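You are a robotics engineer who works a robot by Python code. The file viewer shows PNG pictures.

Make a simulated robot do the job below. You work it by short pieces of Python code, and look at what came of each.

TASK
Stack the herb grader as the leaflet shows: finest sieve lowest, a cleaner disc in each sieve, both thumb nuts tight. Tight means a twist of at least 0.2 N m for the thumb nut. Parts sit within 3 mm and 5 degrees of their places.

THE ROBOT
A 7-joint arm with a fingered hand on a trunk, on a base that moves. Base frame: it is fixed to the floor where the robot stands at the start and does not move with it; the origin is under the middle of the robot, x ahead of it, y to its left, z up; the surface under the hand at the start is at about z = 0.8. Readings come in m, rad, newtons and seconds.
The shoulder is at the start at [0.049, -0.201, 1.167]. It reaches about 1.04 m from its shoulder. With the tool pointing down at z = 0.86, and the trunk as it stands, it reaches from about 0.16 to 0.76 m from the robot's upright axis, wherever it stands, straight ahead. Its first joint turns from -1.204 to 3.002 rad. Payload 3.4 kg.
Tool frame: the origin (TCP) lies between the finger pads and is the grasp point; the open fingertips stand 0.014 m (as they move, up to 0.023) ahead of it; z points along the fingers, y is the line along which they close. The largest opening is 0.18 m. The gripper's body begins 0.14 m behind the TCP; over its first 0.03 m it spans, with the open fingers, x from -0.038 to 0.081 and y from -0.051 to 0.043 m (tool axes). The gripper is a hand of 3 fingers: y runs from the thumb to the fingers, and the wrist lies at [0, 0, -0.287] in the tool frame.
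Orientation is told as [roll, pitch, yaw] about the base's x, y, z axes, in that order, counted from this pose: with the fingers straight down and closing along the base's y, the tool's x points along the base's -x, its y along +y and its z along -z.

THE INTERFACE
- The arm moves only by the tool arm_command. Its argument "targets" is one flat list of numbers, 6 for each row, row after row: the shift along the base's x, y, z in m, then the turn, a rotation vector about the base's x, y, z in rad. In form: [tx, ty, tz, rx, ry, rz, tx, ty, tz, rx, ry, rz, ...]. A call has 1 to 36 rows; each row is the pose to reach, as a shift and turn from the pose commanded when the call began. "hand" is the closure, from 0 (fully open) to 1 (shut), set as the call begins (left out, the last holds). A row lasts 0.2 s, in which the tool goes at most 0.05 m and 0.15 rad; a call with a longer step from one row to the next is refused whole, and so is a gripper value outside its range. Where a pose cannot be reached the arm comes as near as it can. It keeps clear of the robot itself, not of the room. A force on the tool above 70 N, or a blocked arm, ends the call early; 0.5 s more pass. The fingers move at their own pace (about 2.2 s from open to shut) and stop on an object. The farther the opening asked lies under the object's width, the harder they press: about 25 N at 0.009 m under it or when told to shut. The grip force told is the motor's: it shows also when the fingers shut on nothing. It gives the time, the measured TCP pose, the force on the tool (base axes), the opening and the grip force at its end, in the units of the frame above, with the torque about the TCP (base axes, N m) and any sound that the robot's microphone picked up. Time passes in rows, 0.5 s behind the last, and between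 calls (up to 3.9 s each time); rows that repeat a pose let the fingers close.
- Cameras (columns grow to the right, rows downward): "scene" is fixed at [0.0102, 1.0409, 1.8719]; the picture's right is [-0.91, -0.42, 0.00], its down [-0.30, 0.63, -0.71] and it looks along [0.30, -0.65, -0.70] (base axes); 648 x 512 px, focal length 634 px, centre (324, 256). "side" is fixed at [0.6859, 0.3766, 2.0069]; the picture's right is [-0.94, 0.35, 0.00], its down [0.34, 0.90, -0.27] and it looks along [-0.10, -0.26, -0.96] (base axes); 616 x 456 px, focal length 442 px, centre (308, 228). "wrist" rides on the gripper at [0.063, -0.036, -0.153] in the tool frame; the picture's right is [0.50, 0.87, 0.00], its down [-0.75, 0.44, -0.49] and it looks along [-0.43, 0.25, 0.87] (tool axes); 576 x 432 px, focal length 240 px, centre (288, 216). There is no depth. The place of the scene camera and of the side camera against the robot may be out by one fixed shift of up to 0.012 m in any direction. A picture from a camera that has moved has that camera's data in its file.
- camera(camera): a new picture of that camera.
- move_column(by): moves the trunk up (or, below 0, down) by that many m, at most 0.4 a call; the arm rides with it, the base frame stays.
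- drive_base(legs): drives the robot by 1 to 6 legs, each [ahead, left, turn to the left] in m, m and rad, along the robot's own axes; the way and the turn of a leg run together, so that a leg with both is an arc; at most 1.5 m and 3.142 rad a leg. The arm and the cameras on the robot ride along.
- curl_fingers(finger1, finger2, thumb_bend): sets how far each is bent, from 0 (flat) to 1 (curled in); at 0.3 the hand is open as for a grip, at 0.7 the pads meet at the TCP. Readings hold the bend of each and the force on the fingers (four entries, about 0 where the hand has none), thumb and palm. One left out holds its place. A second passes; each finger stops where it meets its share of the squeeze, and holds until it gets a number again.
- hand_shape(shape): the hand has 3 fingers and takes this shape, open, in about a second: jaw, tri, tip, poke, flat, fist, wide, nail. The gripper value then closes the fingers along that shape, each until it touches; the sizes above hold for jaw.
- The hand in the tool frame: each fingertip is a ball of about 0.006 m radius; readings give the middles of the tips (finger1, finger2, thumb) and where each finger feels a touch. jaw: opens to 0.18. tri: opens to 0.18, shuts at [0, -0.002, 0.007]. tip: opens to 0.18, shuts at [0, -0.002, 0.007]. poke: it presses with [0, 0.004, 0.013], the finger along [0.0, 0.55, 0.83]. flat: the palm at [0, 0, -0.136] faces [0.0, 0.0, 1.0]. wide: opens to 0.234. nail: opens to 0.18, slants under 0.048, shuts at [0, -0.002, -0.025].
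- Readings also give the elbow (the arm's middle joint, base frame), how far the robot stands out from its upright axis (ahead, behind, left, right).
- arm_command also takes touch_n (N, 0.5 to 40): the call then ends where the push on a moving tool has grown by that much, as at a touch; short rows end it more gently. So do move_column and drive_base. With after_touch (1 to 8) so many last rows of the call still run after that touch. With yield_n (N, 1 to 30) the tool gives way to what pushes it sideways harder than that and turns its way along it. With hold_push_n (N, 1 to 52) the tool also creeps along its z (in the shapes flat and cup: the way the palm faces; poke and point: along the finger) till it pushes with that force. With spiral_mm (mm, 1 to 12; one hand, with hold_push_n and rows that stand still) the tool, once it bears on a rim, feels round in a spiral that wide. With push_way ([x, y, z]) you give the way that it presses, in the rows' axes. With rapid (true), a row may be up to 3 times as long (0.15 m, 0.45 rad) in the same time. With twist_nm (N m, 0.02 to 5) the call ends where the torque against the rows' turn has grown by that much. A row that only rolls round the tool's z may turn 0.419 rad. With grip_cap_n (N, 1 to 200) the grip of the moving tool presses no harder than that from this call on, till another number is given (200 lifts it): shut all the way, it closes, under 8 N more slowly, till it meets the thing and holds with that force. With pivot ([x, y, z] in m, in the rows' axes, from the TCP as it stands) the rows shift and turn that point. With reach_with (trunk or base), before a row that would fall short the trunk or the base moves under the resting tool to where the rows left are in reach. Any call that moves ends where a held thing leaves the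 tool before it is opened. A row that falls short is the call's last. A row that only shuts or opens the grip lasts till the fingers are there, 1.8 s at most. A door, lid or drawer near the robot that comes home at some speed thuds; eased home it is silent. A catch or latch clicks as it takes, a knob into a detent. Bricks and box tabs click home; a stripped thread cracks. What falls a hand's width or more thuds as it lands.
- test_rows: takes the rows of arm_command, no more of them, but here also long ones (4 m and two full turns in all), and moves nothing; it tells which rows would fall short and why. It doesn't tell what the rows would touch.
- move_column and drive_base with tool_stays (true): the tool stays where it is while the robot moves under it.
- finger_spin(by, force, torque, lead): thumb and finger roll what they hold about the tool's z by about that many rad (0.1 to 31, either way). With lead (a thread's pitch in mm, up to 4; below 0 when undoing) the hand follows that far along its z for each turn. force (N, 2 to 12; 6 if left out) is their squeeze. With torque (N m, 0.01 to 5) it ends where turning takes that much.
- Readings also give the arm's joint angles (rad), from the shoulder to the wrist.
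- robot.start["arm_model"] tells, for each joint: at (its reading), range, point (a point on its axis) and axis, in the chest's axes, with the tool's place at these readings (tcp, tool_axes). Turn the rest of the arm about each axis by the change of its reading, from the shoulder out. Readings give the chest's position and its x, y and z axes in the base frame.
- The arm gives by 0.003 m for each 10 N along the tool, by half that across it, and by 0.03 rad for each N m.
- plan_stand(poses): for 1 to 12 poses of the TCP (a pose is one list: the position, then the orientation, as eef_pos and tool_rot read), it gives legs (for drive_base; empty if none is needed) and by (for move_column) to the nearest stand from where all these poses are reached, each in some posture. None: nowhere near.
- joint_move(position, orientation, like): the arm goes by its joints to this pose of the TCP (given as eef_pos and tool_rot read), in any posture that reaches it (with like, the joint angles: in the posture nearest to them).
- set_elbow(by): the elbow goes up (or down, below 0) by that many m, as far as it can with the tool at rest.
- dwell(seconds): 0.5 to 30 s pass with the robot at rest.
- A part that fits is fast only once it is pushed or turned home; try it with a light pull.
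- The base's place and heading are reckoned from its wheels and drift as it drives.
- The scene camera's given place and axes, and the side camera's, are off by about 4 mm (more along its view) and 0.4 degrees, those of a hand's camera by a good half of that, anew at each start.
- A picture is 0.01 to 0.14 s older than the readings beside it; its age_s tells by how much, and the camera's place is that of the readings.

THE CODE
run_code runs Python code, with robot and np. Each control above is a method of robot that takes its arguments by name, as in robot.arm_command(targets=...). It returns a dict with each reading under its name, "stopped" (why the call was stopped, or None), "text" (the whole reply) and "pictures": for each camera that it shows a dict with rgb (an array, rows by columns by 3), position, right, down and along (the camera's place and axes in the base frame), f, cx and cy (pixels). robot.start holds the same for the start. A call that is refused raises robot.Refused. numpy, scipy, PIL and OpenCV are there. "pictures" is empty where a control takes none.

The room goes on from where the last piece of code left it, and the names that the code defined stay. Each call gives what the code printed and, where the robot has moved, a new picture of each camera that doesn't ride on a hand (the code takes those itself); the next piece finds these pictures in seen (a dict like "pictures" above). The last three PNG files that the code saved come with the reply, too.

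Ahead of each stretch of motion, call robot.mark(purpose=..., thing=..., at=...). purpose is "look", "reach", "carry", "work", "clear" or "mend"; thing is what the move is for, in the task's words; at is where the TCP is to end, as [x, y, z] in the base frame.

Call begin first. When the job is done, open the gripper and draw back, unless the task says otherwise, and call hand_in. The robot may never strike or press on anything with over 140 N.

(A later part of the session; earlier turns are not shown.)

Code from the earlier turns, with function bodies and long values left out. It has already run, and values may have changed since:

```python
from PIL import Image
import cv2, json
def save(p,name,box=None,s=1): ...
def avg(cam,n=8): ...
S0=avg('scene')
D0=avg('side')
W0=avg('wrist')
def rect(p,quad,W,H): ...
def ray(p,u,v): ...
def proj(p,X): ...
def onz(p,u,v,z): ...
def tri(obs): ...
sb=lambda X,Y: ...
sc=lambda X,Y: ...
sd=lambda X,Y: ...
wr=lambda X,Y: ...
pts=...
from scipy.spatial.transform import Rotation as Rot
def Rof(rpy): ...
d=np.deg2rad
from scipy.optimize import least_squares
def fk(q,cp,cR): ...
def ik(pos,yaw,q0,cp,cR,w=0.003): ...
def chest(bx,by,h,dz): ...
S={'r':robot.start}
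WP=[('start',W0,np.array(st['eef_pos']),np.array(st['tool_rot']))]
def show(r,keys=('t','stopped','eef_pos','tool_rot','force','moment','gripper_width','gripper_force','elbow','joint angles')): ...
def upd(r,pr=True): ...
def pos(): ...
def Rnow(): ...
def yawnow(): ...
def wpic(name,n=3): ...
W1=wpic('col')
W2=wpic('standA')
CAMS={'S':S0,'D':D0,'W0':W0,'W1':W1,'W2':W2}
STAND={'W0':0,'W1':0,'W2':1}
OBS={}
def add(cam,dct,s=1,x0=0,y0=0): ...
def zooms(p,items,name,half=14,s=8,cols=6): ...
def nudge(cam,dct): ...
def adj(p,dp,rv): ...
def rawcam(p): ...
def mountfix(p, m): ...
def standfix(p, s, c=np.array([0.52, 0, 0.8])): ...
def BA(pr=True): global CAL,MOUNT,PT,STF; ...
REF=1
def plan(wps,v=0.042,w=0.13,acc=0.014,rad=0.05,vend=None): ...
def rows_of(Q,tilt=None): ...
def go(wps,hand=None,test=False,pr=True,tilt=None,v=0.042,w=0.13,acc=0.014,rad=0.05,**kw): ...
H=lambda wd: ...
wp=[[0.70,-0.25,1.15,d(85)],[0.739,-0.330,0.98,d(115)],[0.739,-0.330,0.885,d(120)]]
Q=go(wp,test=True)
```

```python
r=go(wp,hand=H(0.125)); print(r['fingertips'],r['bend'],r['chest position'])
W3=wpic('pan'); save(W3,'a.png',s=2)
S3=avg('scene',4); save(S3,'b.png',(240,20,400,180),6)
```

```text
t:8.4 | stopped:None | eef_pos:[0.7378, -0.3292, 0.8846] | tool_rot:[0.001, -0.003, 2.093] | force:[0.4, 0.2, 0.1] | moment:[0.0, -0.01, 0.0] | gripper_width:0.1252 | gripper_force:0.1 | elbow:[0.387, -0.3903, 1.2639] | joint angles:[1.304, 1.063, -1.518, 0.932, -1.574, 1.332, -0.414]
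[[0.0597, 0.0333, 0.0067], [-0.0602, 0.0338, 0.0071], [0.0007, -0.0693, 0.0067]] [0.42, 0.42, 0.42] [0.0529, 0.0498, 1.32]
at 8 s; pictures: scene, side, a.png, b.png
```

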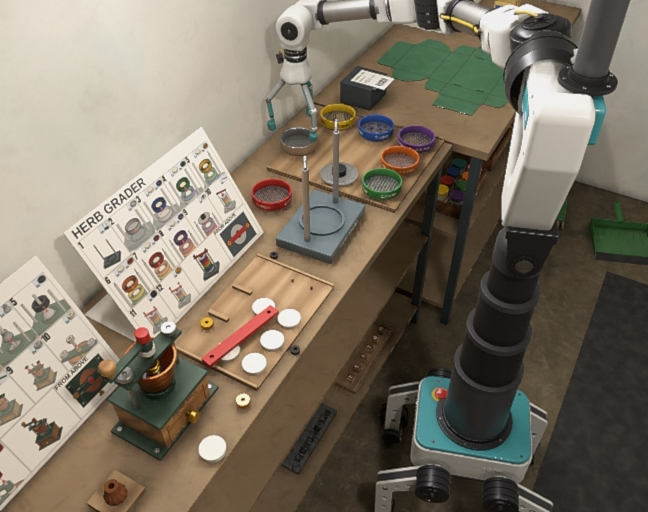

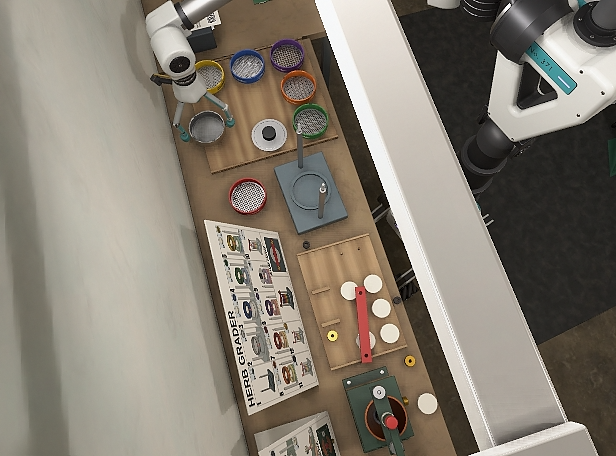

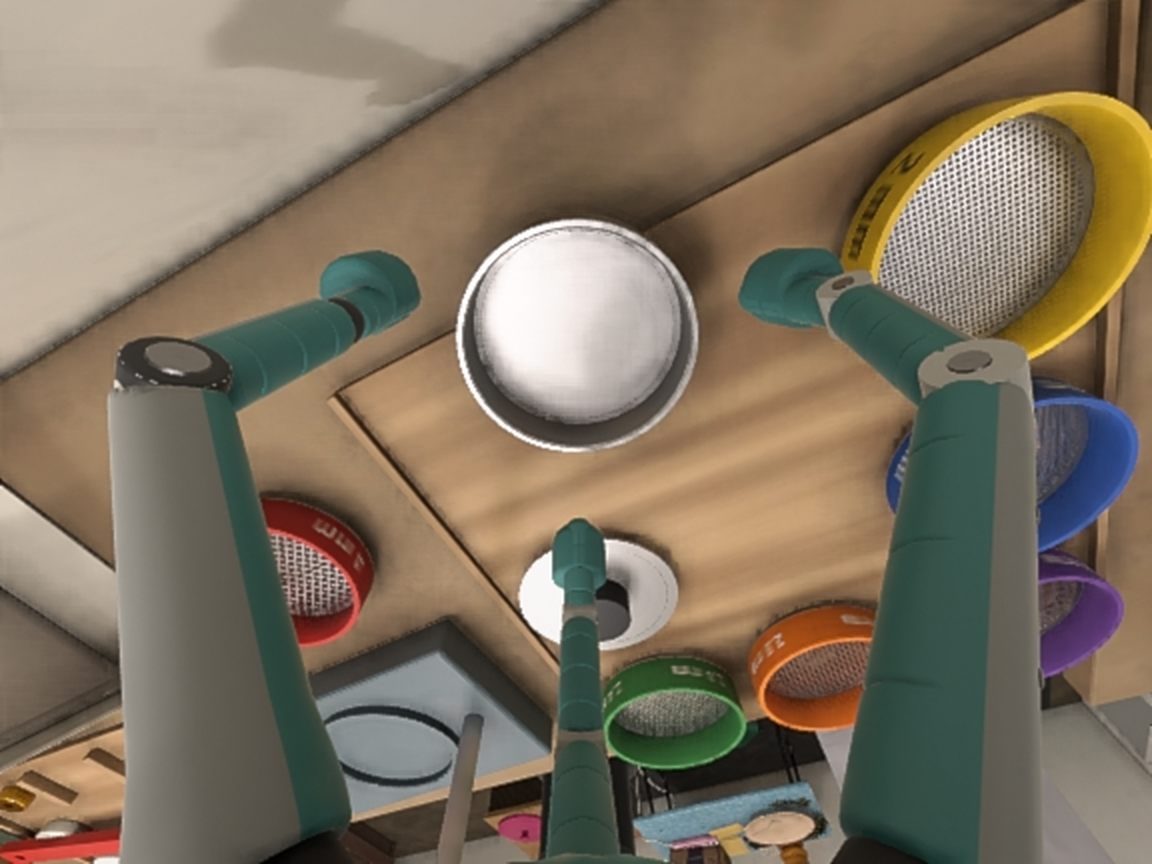

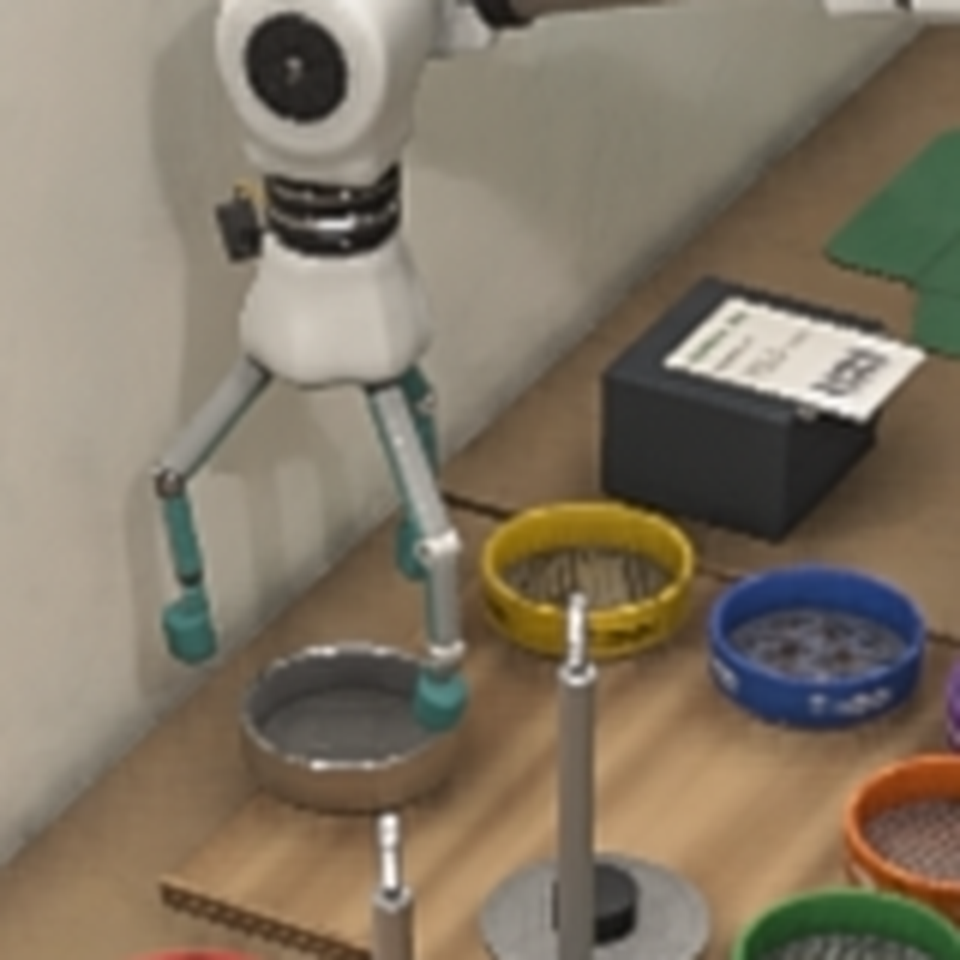

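```python
from scipy.ndimage import map_coordinates, gaussian_filter
def circ(c,r,a): return np.c_[c[0]+r*np.cos(a),c[1]+r*np.sin(a),np.full(len(a),c[2])]
def edges(p,c,r,a,band=3.0,sign=0,chan=None,sm=0.5):
    """subpixel edge points near a level circle; sign +1: brighter inside"""
    im=p['rgb'].astype(float)
    im=im if chan is None else chan(im)[...,None]
    if sm: im=gaussian_filter(im,(sm,sm,0))
    u=proj(p,circ(c,r,a)); t=proj(p,circ(c,r,a+1e-3))-u; n=np.c_[t[:,1],-t[:,0]]; n/=np.linalg.norm(n,axis=1)[:,None]
    n*=np.sign(((proj(p,circ(c,r*1.01,a))-u)*n).sum(1))[:,None]
    s=np.arange(-band,band+.01,0.1); Q=u[:,None]+s[None,:,None]*n[:,None]
    def smp(Q): return np.stack([map_coordinates(im[...,k],[Q[...,1]-.5,Q[...,0]-.5],order=3,mode='nearest') for k in range(im.shape[2])],-1)
    G=smp(Q-0.5*n[:,None])-smp(Q+0.5*n[:,None])
    g=np.linalg.norm(G,axis=-1) if sign==0 else sign*G.mean(-1)
    i=g.argmax(1); ok=(i>0)&(i<len(s)-1)&(g.max(1)>5)&(u[:,0]>1)&(u[:,0]<im.shape[1]-1)&(u[:,1]>1)&(u[:,1]<im.shape[0]-1)
    return Q[np.arange(len(a)),i][ok]
def back(p,E,z): return np.array([onz(p,u,v,z) for u,v in E])[:,:2]
def fitc(p,c,r,a=None,band=3.0,fixr=False,it=2,**kw):
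    c=np.array(c,float); a=np.linspace(0,2*np.pi,120,endpoint=False) if a is None else np.deg2rad(a)
    for k in range(it):
        E=edges(p,c,r,a,band if k==0 else min(band,1.5),**kw); B=back(p,E,c[2])
        px=np.linalg.norm(c-p['position'])/p['f']
        s=least_squares(lambda x:np.linalg.norm(B-x[:2],axis=1)-(r if fixr else x[2]),[c[0],c[1],r],loss='cauchy',f_scale=0.3*px,x_scale=1e-3)
        c[:2]=s.x[:2]; r=r if fixr else s.x[2]
    return c,r,E,np.mean(np.abs(s.fun)<0.5*px)*len(E)/len(a)
def overlay(p,circles=(),name='a.png',s=4,box=None,E=None,marks=(),pad=25):
    a=np.linspace(0,2*np.pi,73)
    U=[proj(p,circ(c,r,a)) for c,r in circles]
    if box is None:
        A=np.vstack(U+[proj(p,np.array([m])) for m in marks]); box=(int(A[:,0].min()-pad),int(A[:,1].min()-pad),int(A[:,0].max()+pad),int(A[:,1].max()+pad))
    im=np.array(Image.fromarray(p['rgb']).crop(box).resize(((box[2]-box[0])*s,(box[3]-box[1])*s),Image.BICUBIC))
    T=lambda u:tuple(np.round((np.array(u)-box[:2])*s).astype(int).tolist())
    for j,u in enumerate(U):
        for q in u: cv2.circle(im,T(q),1,[(255,0,255),(0,255,255),(255,255,0),(0,255,0)][j%4],-1)
    if E is not None:
        for q in E: cv2.circle(im,T(q),1,(255,0,0),-1)
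    for m in marks: cv2.drawMarker(im,T(proj(p,m)),(255,0,255),cv2.MARKER_CROSS,14,1)
    if name: save(im,name)
    return im
def cal(p): return mountfix(p,MOUNT)
c,rr,E,q=fitc(cal(W3),PT['pan'],0.0485,band=4,sign=1); print(c,rr,q)
overlay(cal(W3),[(c,rr)],'a.png',s=6,E=E)
for nm in('W1','W2','S','D'):
    print(nm,[fitc(CAL[nm],c,rr,band=1.5,sign=1)[i] for i in(0,1,3)])
overlay(CAL['S'],[(c,rr),(c-[0,0,.028],rr)],'b.png',s=12,pad=10)
save(np.rot90(W3['rgb'][230:400,120:520],2).copy(),'c.png',s=3.5)
```

```text
[ 0.7422 -0.3318  0.8327] 0.04624192692685193 0.4
W1 [array([ 0.7441, -0.3298,  0.8327]), np.float64(0.04828374150190241), np.float64(0.4)]
W2 [array([ 0.7424, -0.3329,  0.8327]), np.float64(0.047777081092921905), np.float64(0.36666666666666664)]
S [array([ 0.7418, -0.3379,  0.8327]), np.float64(0.04762227793730618), np.float64(0.25833333333333336)]
D [array([ 0.7428, -0.3311,  0.8327]), np.float64(0.04977995347973443), np.float64(0.48333333333333334)]
at 8 s; pictures: a.png, b.png, c.png
```

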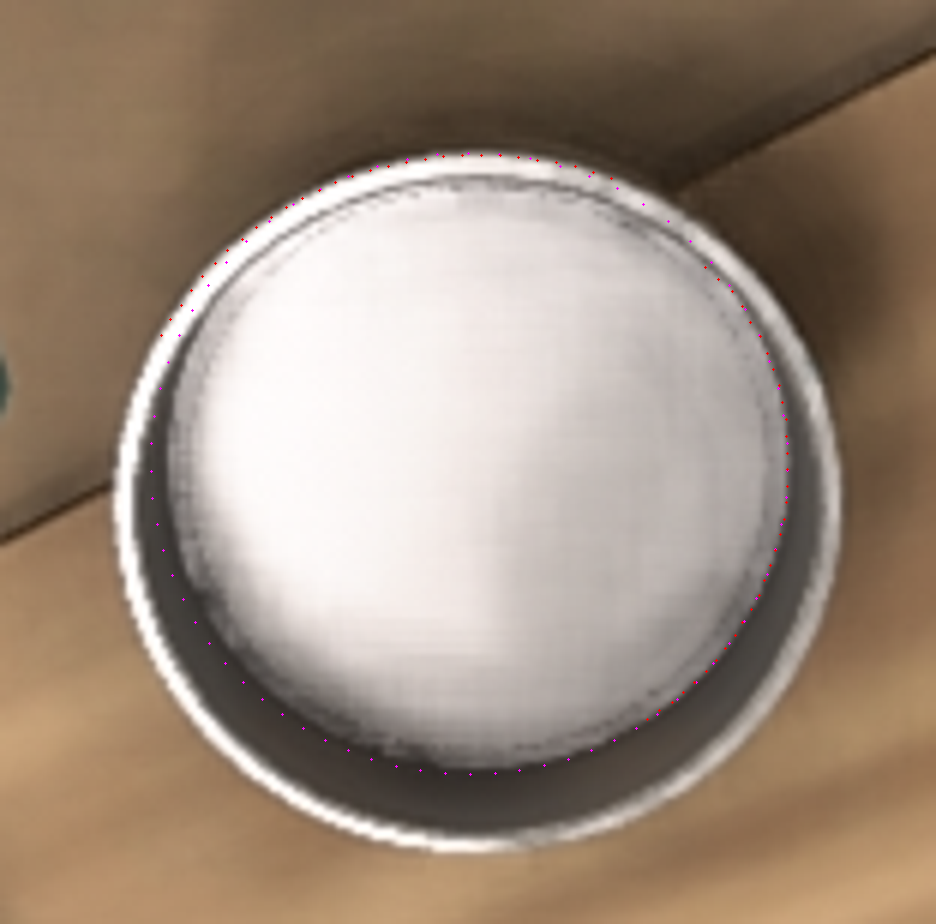

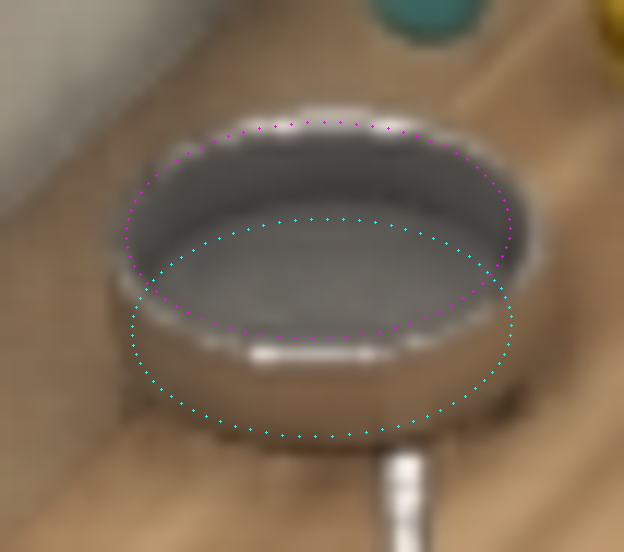

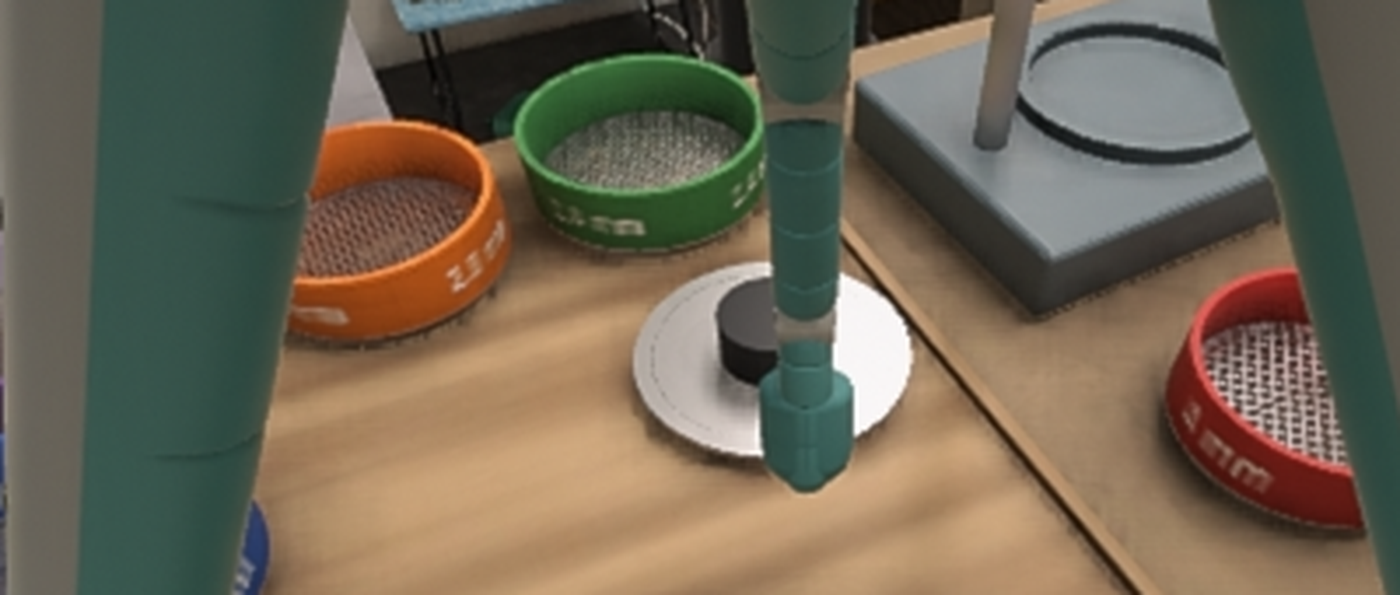

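```python
c,rr,E,q=fitc(cal(W3),[0.7388,-0.3296,0.8327],0.0525,band=3,sign=1); print(c,rr,q)
overlay(cal(W3),[(c,rr)],'a.png',s=6,E=E)
for nm in('W1','W2','S','D'):
    print(nm,[fitc(CAL[nm],c,rr,band=1.2,sign=1)[i] for i in(0,1,3)])
ims=[overlay(CAL[n],[(c,rr),(c-[0,0,.028],rr)],None,s=10,pad=10) for n in('S','D','W1','W2')]
def hcat(ims,name):
    h=max(i.shape[0] for i in ims); save(np.hstack([np.pad(i,((0,h-i.shape[0]),(0,4),(0,0))) for i in ims]),name)
hcat(ims[:2],'b.png'); hcat(ims[2:],'c.png')
```

```text
[ 0.735  -0.3292  0.8327] 0.053601349811778 0.9916666666666667
W1 [array([ 0.7409, -0.3265,  0.8327]), np.float64(0.05308412000389344), np.float64(0.85)]
W2 [array([ 0.7399, -0.3284,  0.8327]), np.float64(0.052621496035362515), np.float64(0.38333333333333336)]
S [array([ 0.7391, -0.3305,  0.8327]), np.float64(0.05427618373616823), np.float64(0.675)]
D [array([ 0.739 , -0.3295,  0.8327]), np.float64(0.05318292873425051), np.float64(1.0)]
at 8 s; pictures: a.png, b.png, c.png
```

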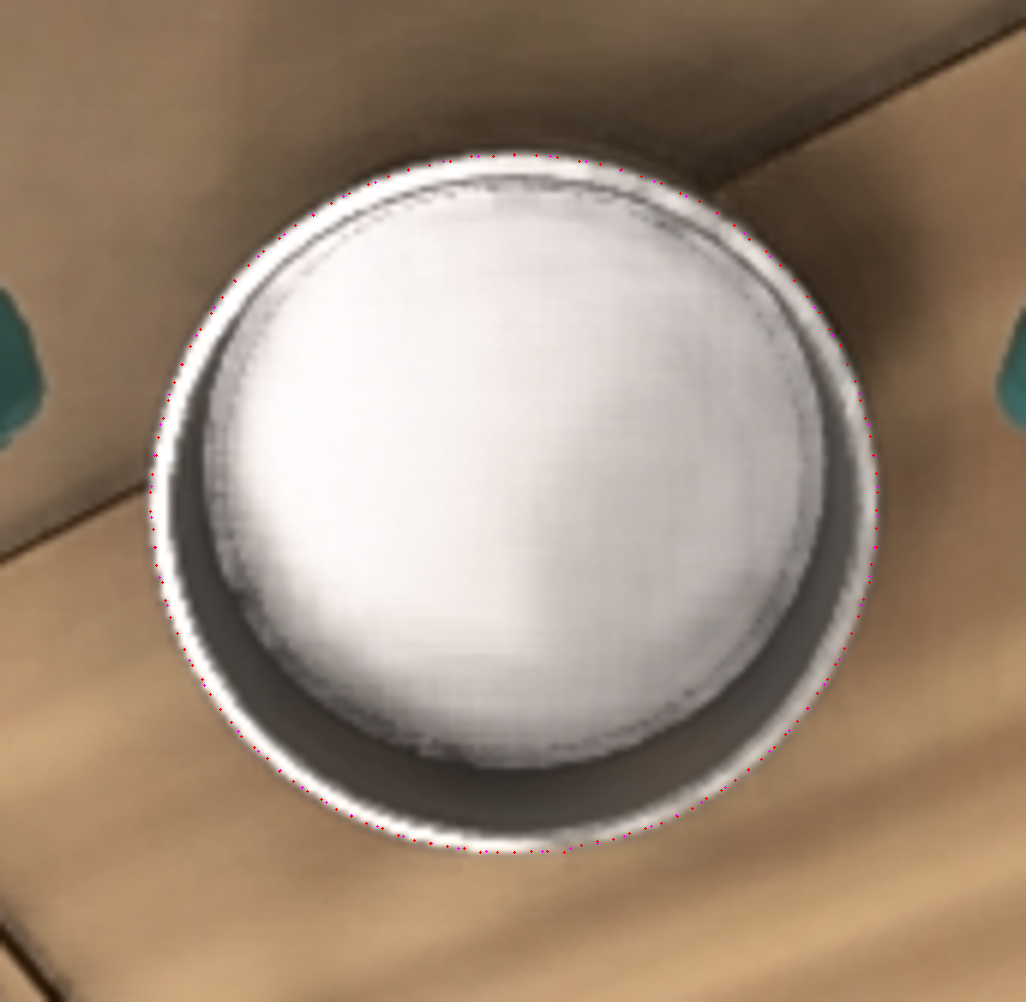

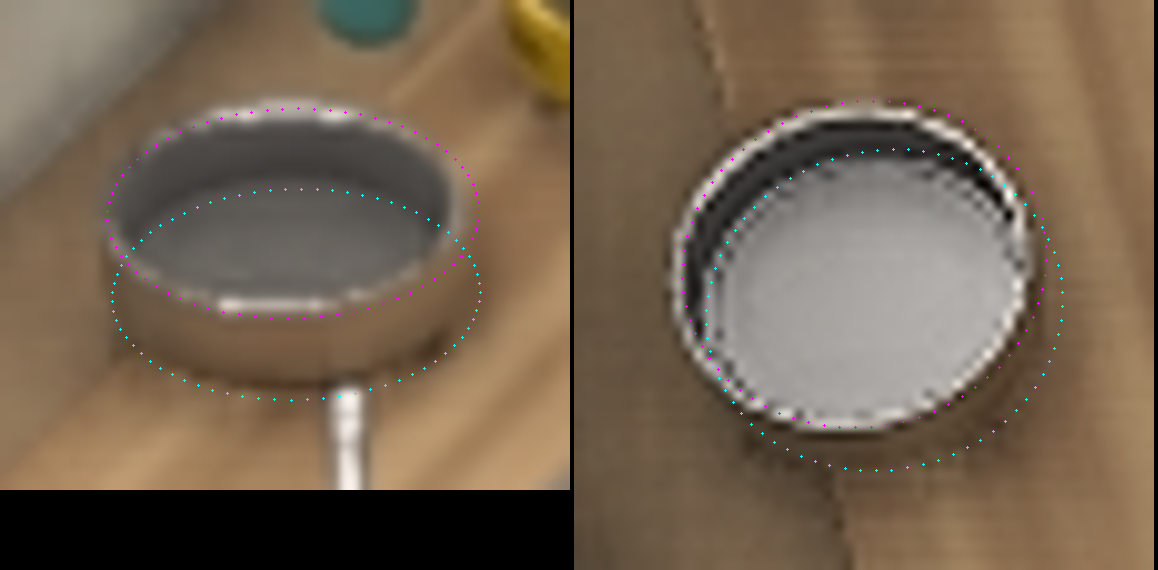

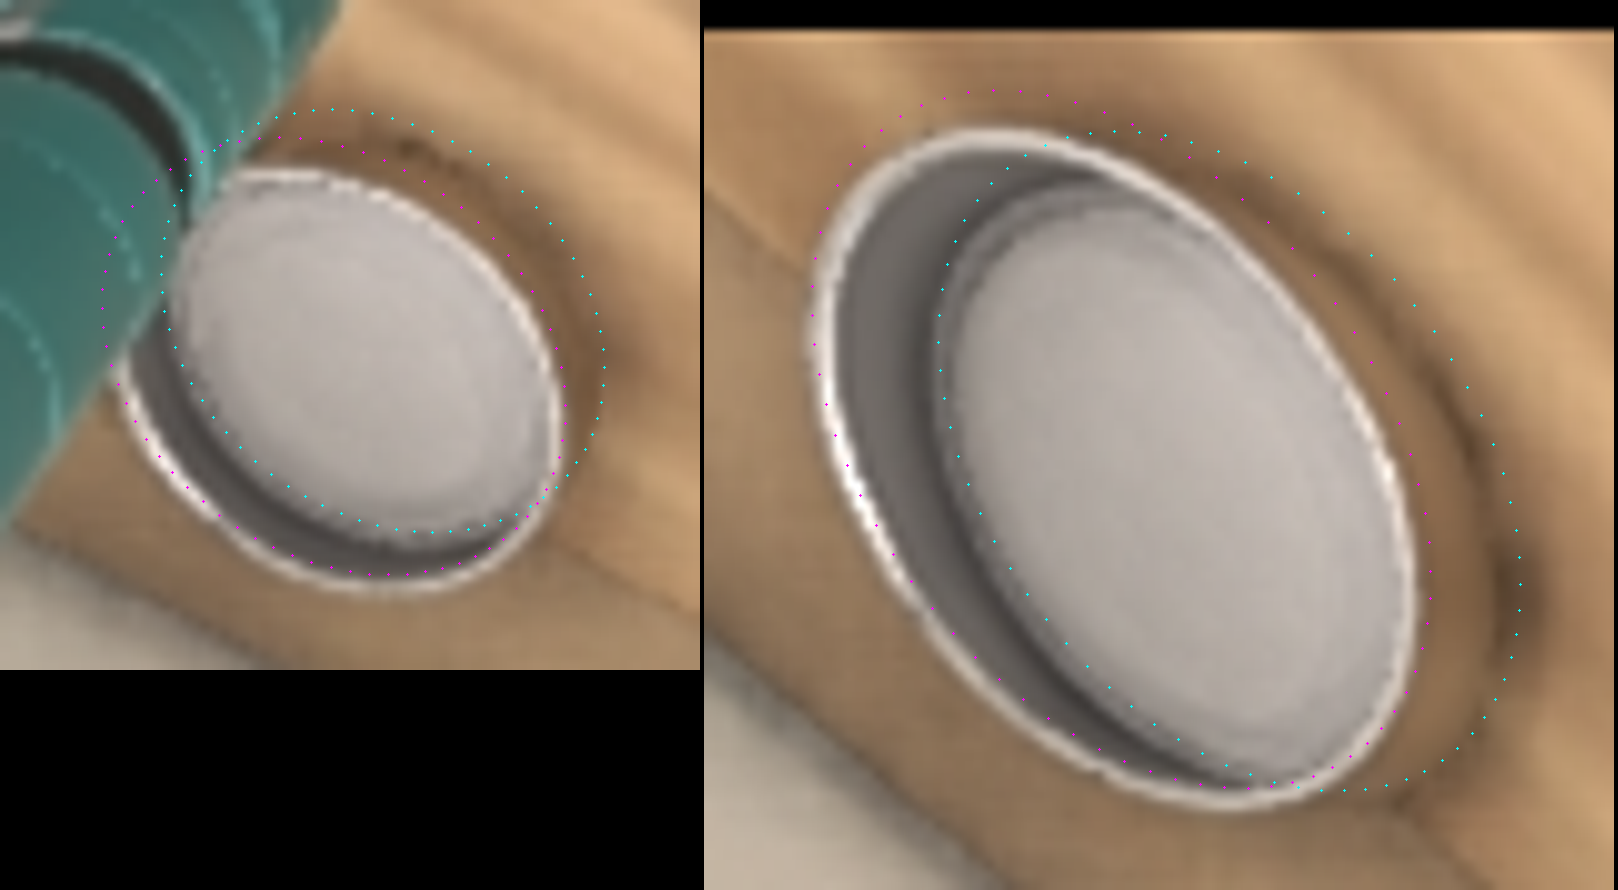

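```python
def addcam(n,p,stand): CAMS[n]=p; STAND[n]=stand; CAL[n]=standfix(cal(p),STF[stand] if stand<len(STF) else [0,0,0])
def addc(n,k,c,r,**kw):
    c,r,E,q=fitc(CAL[n],c,r,**kw); OBS[(n,k)]=tuple(proj(CAL[n],c)); print(n,k,c,round(r,4),round(q,2)); return c,r,E
addcam('W3',W3,1)
addc('W3','pan',c,rr,sign=1)
for n,c0 in(('W1',[.7409,-.3265]),('W2',[.7409,-.328]),('D',[.739,-.3295])): addc(n,'pan',c0+[.8327],0.053,sign=1,band=2)
ims=[]
for n in('W0','W1','W3','D'):
    c_,r_,E=addc(n,'lid',[0.572,-0.247,0.815],0.053,sign=1,band=5 if n!='D' else 2); ims.append(overlay(CAL[n],[(c_,r_)],None,s=5,E=E,pad=8))
hcat(ims,'a.png')
zooms(W3,{k:proj(CAL['W3'],PT[k]) for k in('bc1','bc2','bc4','lidknob','n1','rail1b')},'b.png')
```

```text
W3 pan [ 0.735  -0.3292  0.8327] 0.0536 0.99
W1 pan [ 0.7409 -0.3265  0.8327] 0.0531 0.85
W2 pan [ 0.7406 -0.3283  0.8327] 0.0528 1.0
D pan [ 0.7391 -0.3295  0.8327] 0.0532 0.99
W0 lid [ 0.574  -0.2469  0.815 ] 0.0529 1.0
W1 lid [ 0.5733 -0.2475  0.815 ] 0.0531 1.0
W3 lid [ 0.5716 -0.2511  0.815 ] 0.053 0.82
D lid [ 0.5733 -0.248   0.815 ] 0.0528 0.92
at 8 s; pictures: a.png, b.png
```

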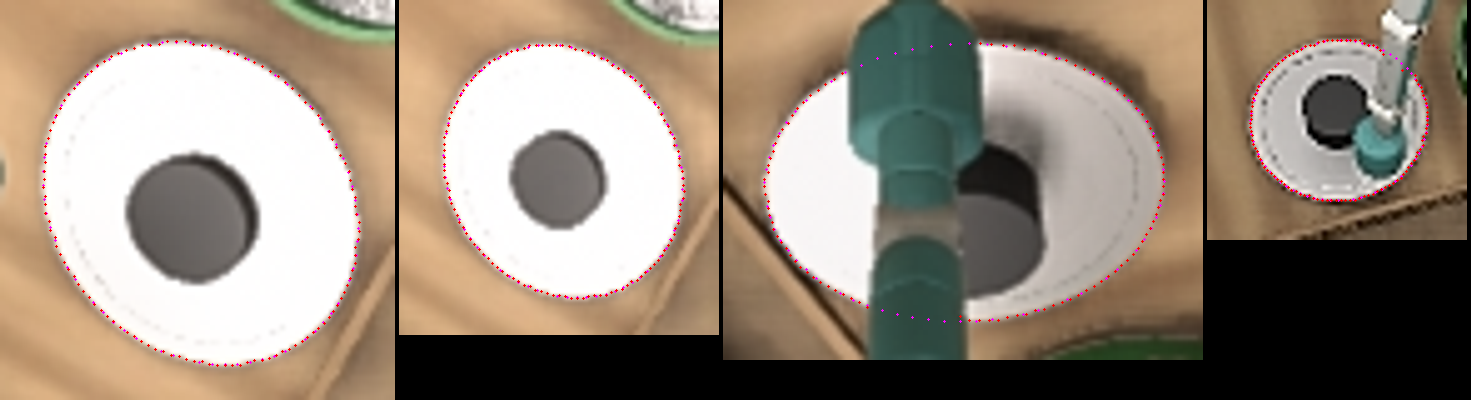

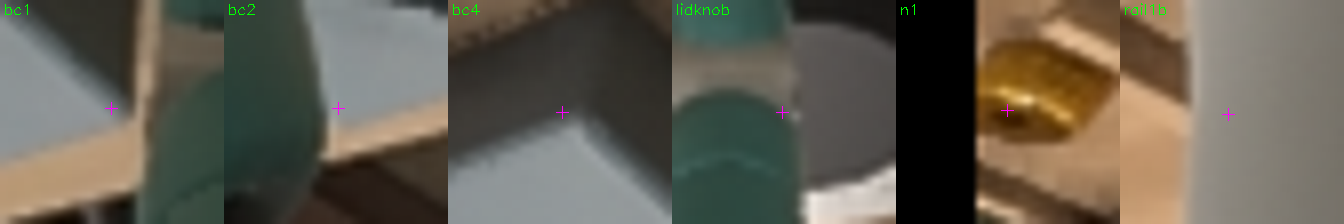

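```python
def addrel(n,dct,s=8):
    for k,(a,b) in dct.items(): OBS[(n,k)]=tuple(proj(CAL[n],PT[k])+np.array([a,b])/s)
addrel('W3',dict(bc1=(20,11),bc4=(13,4),n1=(7,15)))
BA()
```

```text
mount [-0.0024 -0.0004 -0.0005 -0.0016  0.0031  0.0006] sd [0.0011 0.0016 0.0021 0.0021 0.0018 0.0024]
stands [[-0.0014 -0.0009  0.0024]
 [-0.      0.      0.    ]]
fixed [ 0.0039 -0.0027 -0.0016  0.0005  0.0012 -0.0043 -0.0017 -0.0024  0.0004  0.0012 -0.0024  0.0033  0.0043  0.003  -0.001 ]
bc1 [ 0.4503 -0.1373  0.829 ] [0.0017 0.0011 0.0029] {}
bc2 [0.4522 0.0684 0.8274] [0.0016 0.0012 0.003 ] {'D': [-0.0, -0.9]}
bc3 [0.5986 0.0678 0.8275] [0.0014 0.001  0.0031] {}
bc4 [ 0.5966 -0.1384  0.8276] [0.0013 0.0008 0.0029] {'W0': [-0.5, 0.7], 'W3': [0.7, 0.1]}
bh1 [0.5022 0.2809 0.8278] [0.0018 0.0015 0.003 ] {}
bh2 [0.5498 0.4335 0.828 ] [0.002  0.0017 0.0032] {}
blue [ 0.5595 -0.4895  0.8341] [0.0019 0.0031 0.004 ] {}
d1 [0.5243 0.2641 0.8175] [0.0018 0.0016 0.0033] {}
d2 [0.459  0.2684 0.8169] [0.0018 0.0015 0.003 ] {}
d3 [0.4643 0.3362 0.8172] [0.0019 0.0016 0.0031] {}
d4 [0.4686 0.4043 0.8176] [0.002  0.0018 0.0031] {}
d5 [0.5343 0.3983 0.8149] [0.002  0.0018 0.0033] {}
d6 [0.4481 0.597  0.8084] [0.0024 0.0022 0.0031] {}
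green [ 0.4453 -0.2445  0.8338] [0.0018 0.0021 0.0036] {}
lid [ 0.5737 -0.2493  0.815 ] [0.0015 0.001  0.003 ] {}
lidknob [ 0.5726 -0.2492  0.8326] [0.0015 0.0011 0.0035] {}
n1 [0.6116 0.3566 0.8206] [0.0017 0.0015 0.0031] {}
n2 [0.4468 0.4868 0.8139] [0.0022 0.002  0.003 ] {}
pan [ 0.7381 -0.3281  0.8368] [0.0011 0.001  0.0032] {}
peg1 [0.5069 0.1612 0.8145] [0.0016 0.0012 0.003 ] {}
peg2 [0.4567 0.1648 0.8148] [0.0017 0.0013 0.003 ] {}
rail1a [0.6207 0.2341 0.8093] [0.0018 0.0018 0.0036] {'D': [-0.3, 0.9]}
rail1b [0.5723 0.2363 0.8115] [0.0017 0.0015 0.0034] {}
rail2a [0.6281 0.3231 0.8108] [0.0018 0.0017 0.0035] {}
rail2b [0.5792 0.3258 0.8135] [0.0018 0.0016 0.0034] {}
red [ 0.6946 -0.0865  0.8249] [0.0014 0.0017 0.0037] {}
ring [ 0.5241 -0.0353  0.8321] [0.0016 0.0016 0.0034] {}
rod1top [ 0.5247 -0.1155  1.0733] [0.0012 0.0009 0.0026] {}
rod2top [0.5263 0.0446 1.0732] [0.0012 0.001  0.0026] {}
w1 [0.5886 0.1009 0.8054] [0.0014 0.0011 0.0031] {}
w2 [0.4134 0.3314 0.807 ] [0.002  0.0017 0.0031] {}
yellow [ 0.6873 -0.499   0.8331] [0.0018 0.0032 0.0043] {}
at 8 s; pictures: none, as the robot has not moved
```

```python
def grip(hand=1.0,cap=None,n=1,pr=True):
    kw={} if cap is None else dict(grip_cap_n=cap)
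    r=upd(robot.arm_command(targets=[0.0]*6*n,hand=float(hand),**kw),pr)
    if pr: print('tips',r['fingertips'],r['finger forces'],'centre',tipc())
    return r
def tipc():
    T=np.array(S['r']['fingertips']); A=2*(T[1:,:2]-T[0,:2]); b=(T[1:,:2]**2).sum(1)-(T[0,:2]**2).sum()
    c=np.linalg.solve(A,b); return np.r_[c,T[:,2].mean(),np.linalg.norm(T[0,:2]-c)]
r=go([[0.738,-0.3283,0.831,d(120)]],v=0.025,acc=0.01)
r=grip(1.0,15); print(r['text'])
W4=wpic('pan held'); save(W4,'a.png',s=2)
```

```text
t:9.8 | stopped:None | eef_pos:[0.7394, -0.3301, 0.8312] | tool_rot:[-0.002, -0.001, 2.092] | force:[-0.2, 0.3, -0.8] | moment:[0.03, 0.01, 0.01] | gripper_width:0.1252 | gripper_force:0.0 | elbow:[0.394, -0.3755, 1.2387] | joint angles:[1.213, 1.009, -1.517, 0.84, -1.552, 1.241, -0.456]
t:12.5 | stopped:None | eef_pos:[0.7373, -0.3282, 0.8316] | tool_rot:[-0.002, 0.001, 2.092] | force:[0.4, 0.3, -1.5] | moment:[-0.02, 0.02, -0.01] | gripper_width:0.0947 | gripper_force:15.0 | elbow:[0.3924, -0.3779, 1.242] | joint angles:[1.215, 1.016, -1.517, 0.859, -1.555, 1.241, -0.443]
tips [[0.0464, 0.0274, 0.0072], [-0.0468, 0.0279, 0.0076], [0.0002, -0.0527, 0.0069]] [13.4, 13.5, 0.1, 0.1, 14.0, 0.0] centre [-0.0003  0.001   0.0072  0.0537]
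t: 12.5
eef_pos: [0.7373, -0.3282, 0.8316]
tool_rot: [-0.002, 0.001, 2.092]
force: [0.4, 0.3, -1.5]
mean force: [0.05, 0.01, -0.26]
moment: [-0.02, 0.02, -0.01]
gripper_width: 0.0947
gripper_force: 15.0
shape: jaw
bend: [0.48, 0.49, 0.49]
finger forces: [13.4, 13.5, 0.1, 0.1, 14.0, 0.0]
fingertips: [[0.0464, 0.0274, 0.0072], [-0.0468, 0.0279, 0.0076], [0.0002, -0.0527, 0.0069]]
touch: [[0.0455, 0.0254, 0.007], [-0.0444, 0.0261, 0.0068], [-0.0001, -0.05, 0.007]]
joint angles: [1.215, 1.016, -1.517, 0.859, -1.555, 1.241, -0.443]
elbow: [0.3924, -0.3779, 1.242]
joints allow a turn about the tool's z of: [3.491, -2.443]
trunk travel left (down, up): [-0.423, 0.119]
robot x, y, heading: [0.0404, 0.0618, 0.24]
stands out: [0.671, 0.269, 0.258, 0.655]
chest position: [0.0529, 0.0498, 1.32]
chest axes: [[0.9709, 0.2389, -0.0152], [-0.2387, 0.971, 0.0106], [0.0173, -0.0067, 0.9998]]
at 12 s; pictures: scene, side, a.png
```

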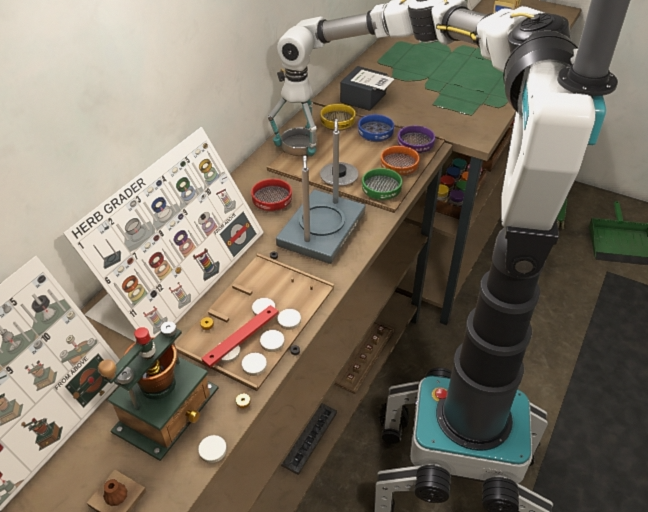

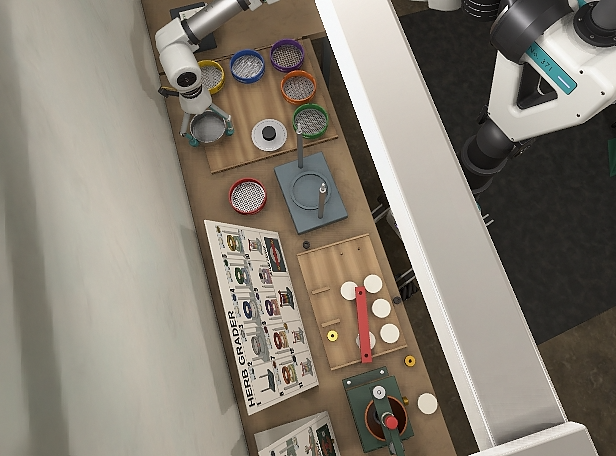

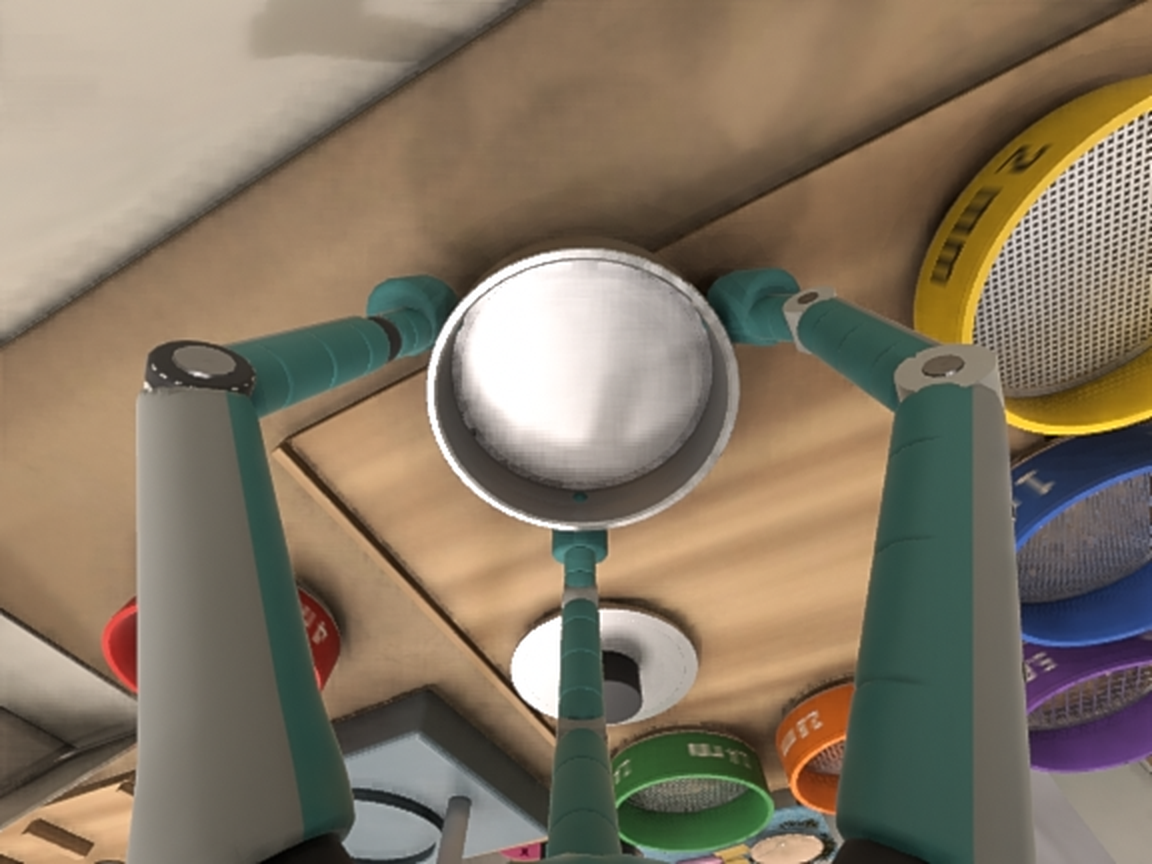

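```python
r=grip(1.0,6,n=2); print(r['touch'])
W5=wpic('pan held 2'); save(W5,'a.png',(170,110,410,300),5)
```

```text
t:13.5 | stopped:None | eef_pos:[0.7373, -0.3283, 0.8317] | tool_rot:[-0.002, -0.001, 2.092] | force:[0.2, 1.2, -1.1] | moment:[0.01, 0.0, 0.01] | gripper_width:0.0958 | gripper_force:6.0 | elbow:[0.3924, -0.3779, 1.242] | joint angles:[1.215, 1.016, -1.517, 0.859, -1.555, 1.243, -0.443]
tips [[0.0476, 0.028, 0.0071], [-0.0476, 0.0277, 0.0071], [0.0002, -0.0527, 0.0069]] [6.3, 6.4, 0.0, 0.1, 5.8, 0.0] centre [0.0001 0.0016 0.007  0.0543]
[[0.0457, 0.026, 0.0072], [-0.0437, 0.0267, 0.0068], [0.0002, -0.0491, 0.007]]
at 14 s; pictures: scene, side, a.png
```

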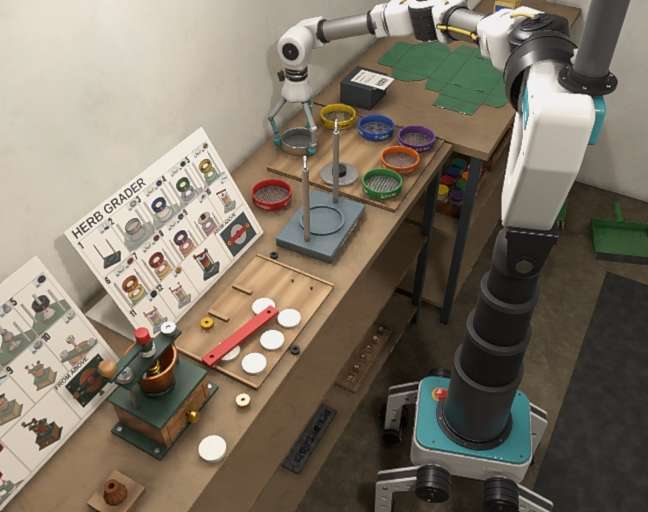

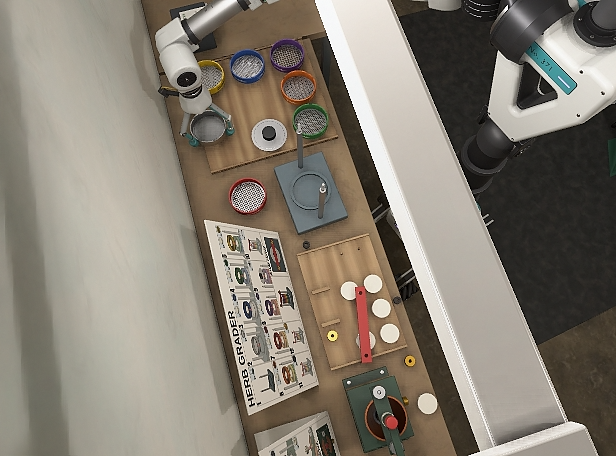

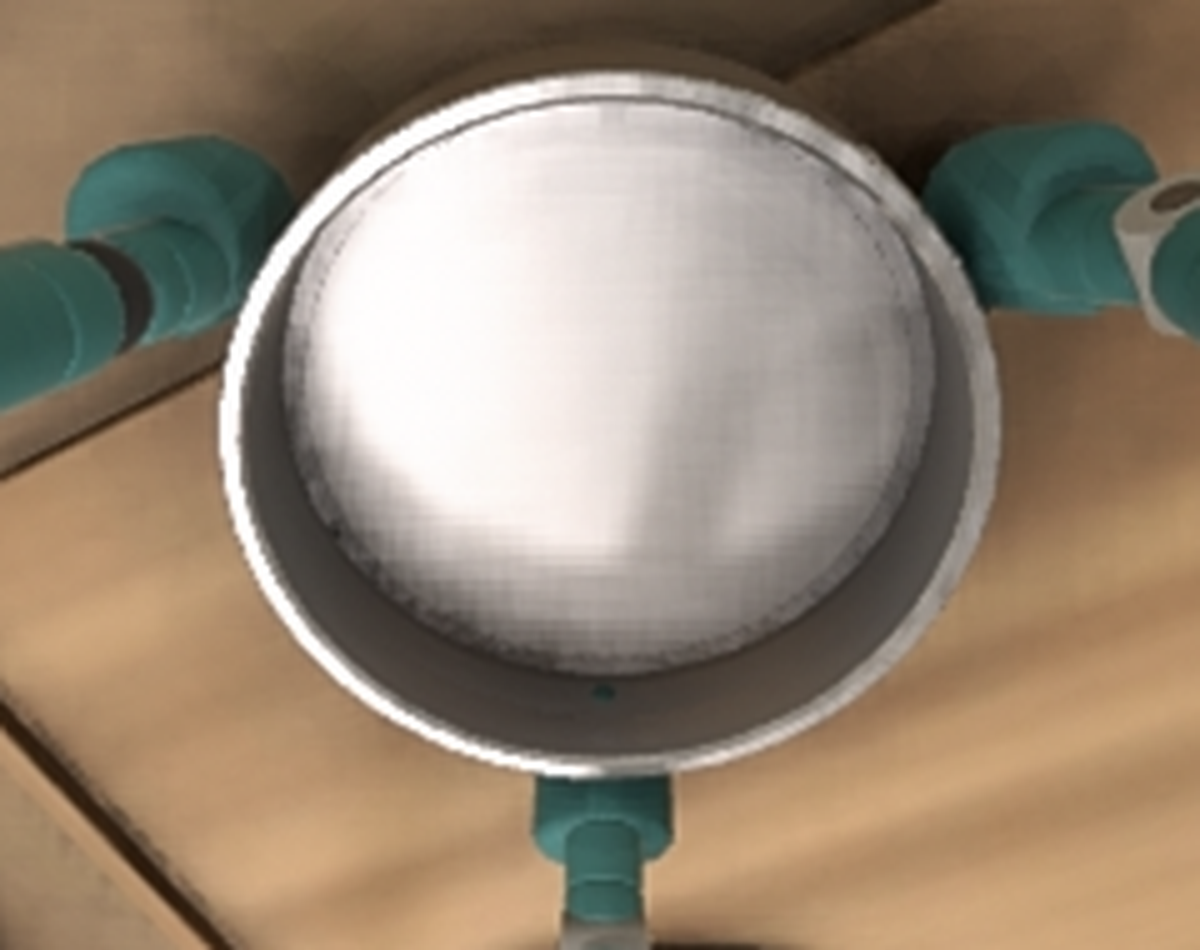

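```python
def fitcz(p,c,R,a=None,band=3,it=3,**kw):
    """circle of known radius: gives its centre with height"""
    c=np.array(c,float)
    for k in range(it):
        c,r_,E,q=fitc(p,c,R,a=a,band=band if k==0 else 1.5,**kw)
        c=p['position']+(c-p['position'])*R/r_
    return c,E,q
def totool(X): return Rnow().T@(np.array(X)-pos())
c,E,q=fitcz(cal(W5),pos()+[0,0,0.008],0.053,sign=1,band=4); print('pan in world',c,q,'tool',totool(c))
ci,ri,E,q=fitc(cal(W5),c,0.0497,a=np.arange(70,230,2),sign=-1,band=2); print('inner',ci,ri,q)
c3,E,q=fitcz(cal(W3),[0.738,-0.328,0.837],0.053,sign=1); print('W3',c3,q)
ims=[]
for n in('W0','W1','W2'):
    ims.append(overlay(CAL[n],[(PT['ring'],0.0505),(PT['ring'],0.058),(PT['ring']-[0,0,.005],0.0505)],None,s=9,pad=5))
hcat(ims[:2],'a.png'); save(ims[2],'b.png')
def armpts(r=None):
    r=r or S['r']; return fk(np.array(r['joint angles']),np.array(r['chest position']),np.array(r['chest axes']).T)
print(armpts()[0],pos(),armpts()[2][3],S['r']['elbow'])
cpn,cRn=np.array(S['r']['chest position']),np.array(S['r']['chest axes']).T
q=np.array(S['r']['joint angles'])
for P_,y in(([0.70,-0.27,1.0],130),([0.6,-0.1,1.13],145),([0.525,-0.035,1.1],150),([0.525,-0.035,0.98],150),([0.525,-0.035,0.85],150)):
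    q,e=ik(np.array(P_),d(y),q,cpn,cRn); print(np.round(q,2),round(e,4),fk(q,cpn,cRn)[2][3:6].ravel())
```

```text
pan in world [ 0.7345 -0.3271  0.8378] 0.95 tool [-0.0024  0.0018 -0.0061]
inner [ 0.7345 -0.3262  0.8378] 0.04962830599225405 0.6625
W3 [ 0.7374 -0.3279  0.835 ] 0.9916666666666667
[ 0.7278 -0.3282  0.8384] [ 0.7373 -0.3283  0.8317] [ 0.3901 -0.3884  1.2354] [0.3924, -0.3779, 1.242]
[ 1.46  1.12 -1.47  1.21 -1.62  1.55 -0.37] 0.0 [ 0.3746 -0.4164  1.296   0.4925 -0.4104  1.2921  0.7    -0.2699  1.2872]
[ 1.65  1.02 -1.41  1.64 -1.52  1.79 -0.09] 0.0 [ 0.4025 -0.3864  1.3373  0.4985 -0.3228  1.364   0.5999 -0.1     1.4172]
[ 1.61  0.96 -1.43  1.87 -1.51  1.73  0.11] 0.0 [ 0.4162 -0.3696  1.3274  0.4904 -0.28    1.3479  0.5249 -0.035   1.3872]
[ 1.43  0.97 -1.52  1.88 -1.67  1.54  0.1 ] 0.0 [ 0.4118 -0.3732  1.2823  0.4873 -0.2825  1.2753  0.5249 -0.035   1.2672]
[ 1.25  0.92 -1.61  1.78 -1.83  1.33  0.09] 0.0 [ 0.4116 -0.3602  1.2316  0.4856 -0.2754  1.1959  0.5249 -0.035   1.1372]
at 14 s; pictures: a.png, b.png
```

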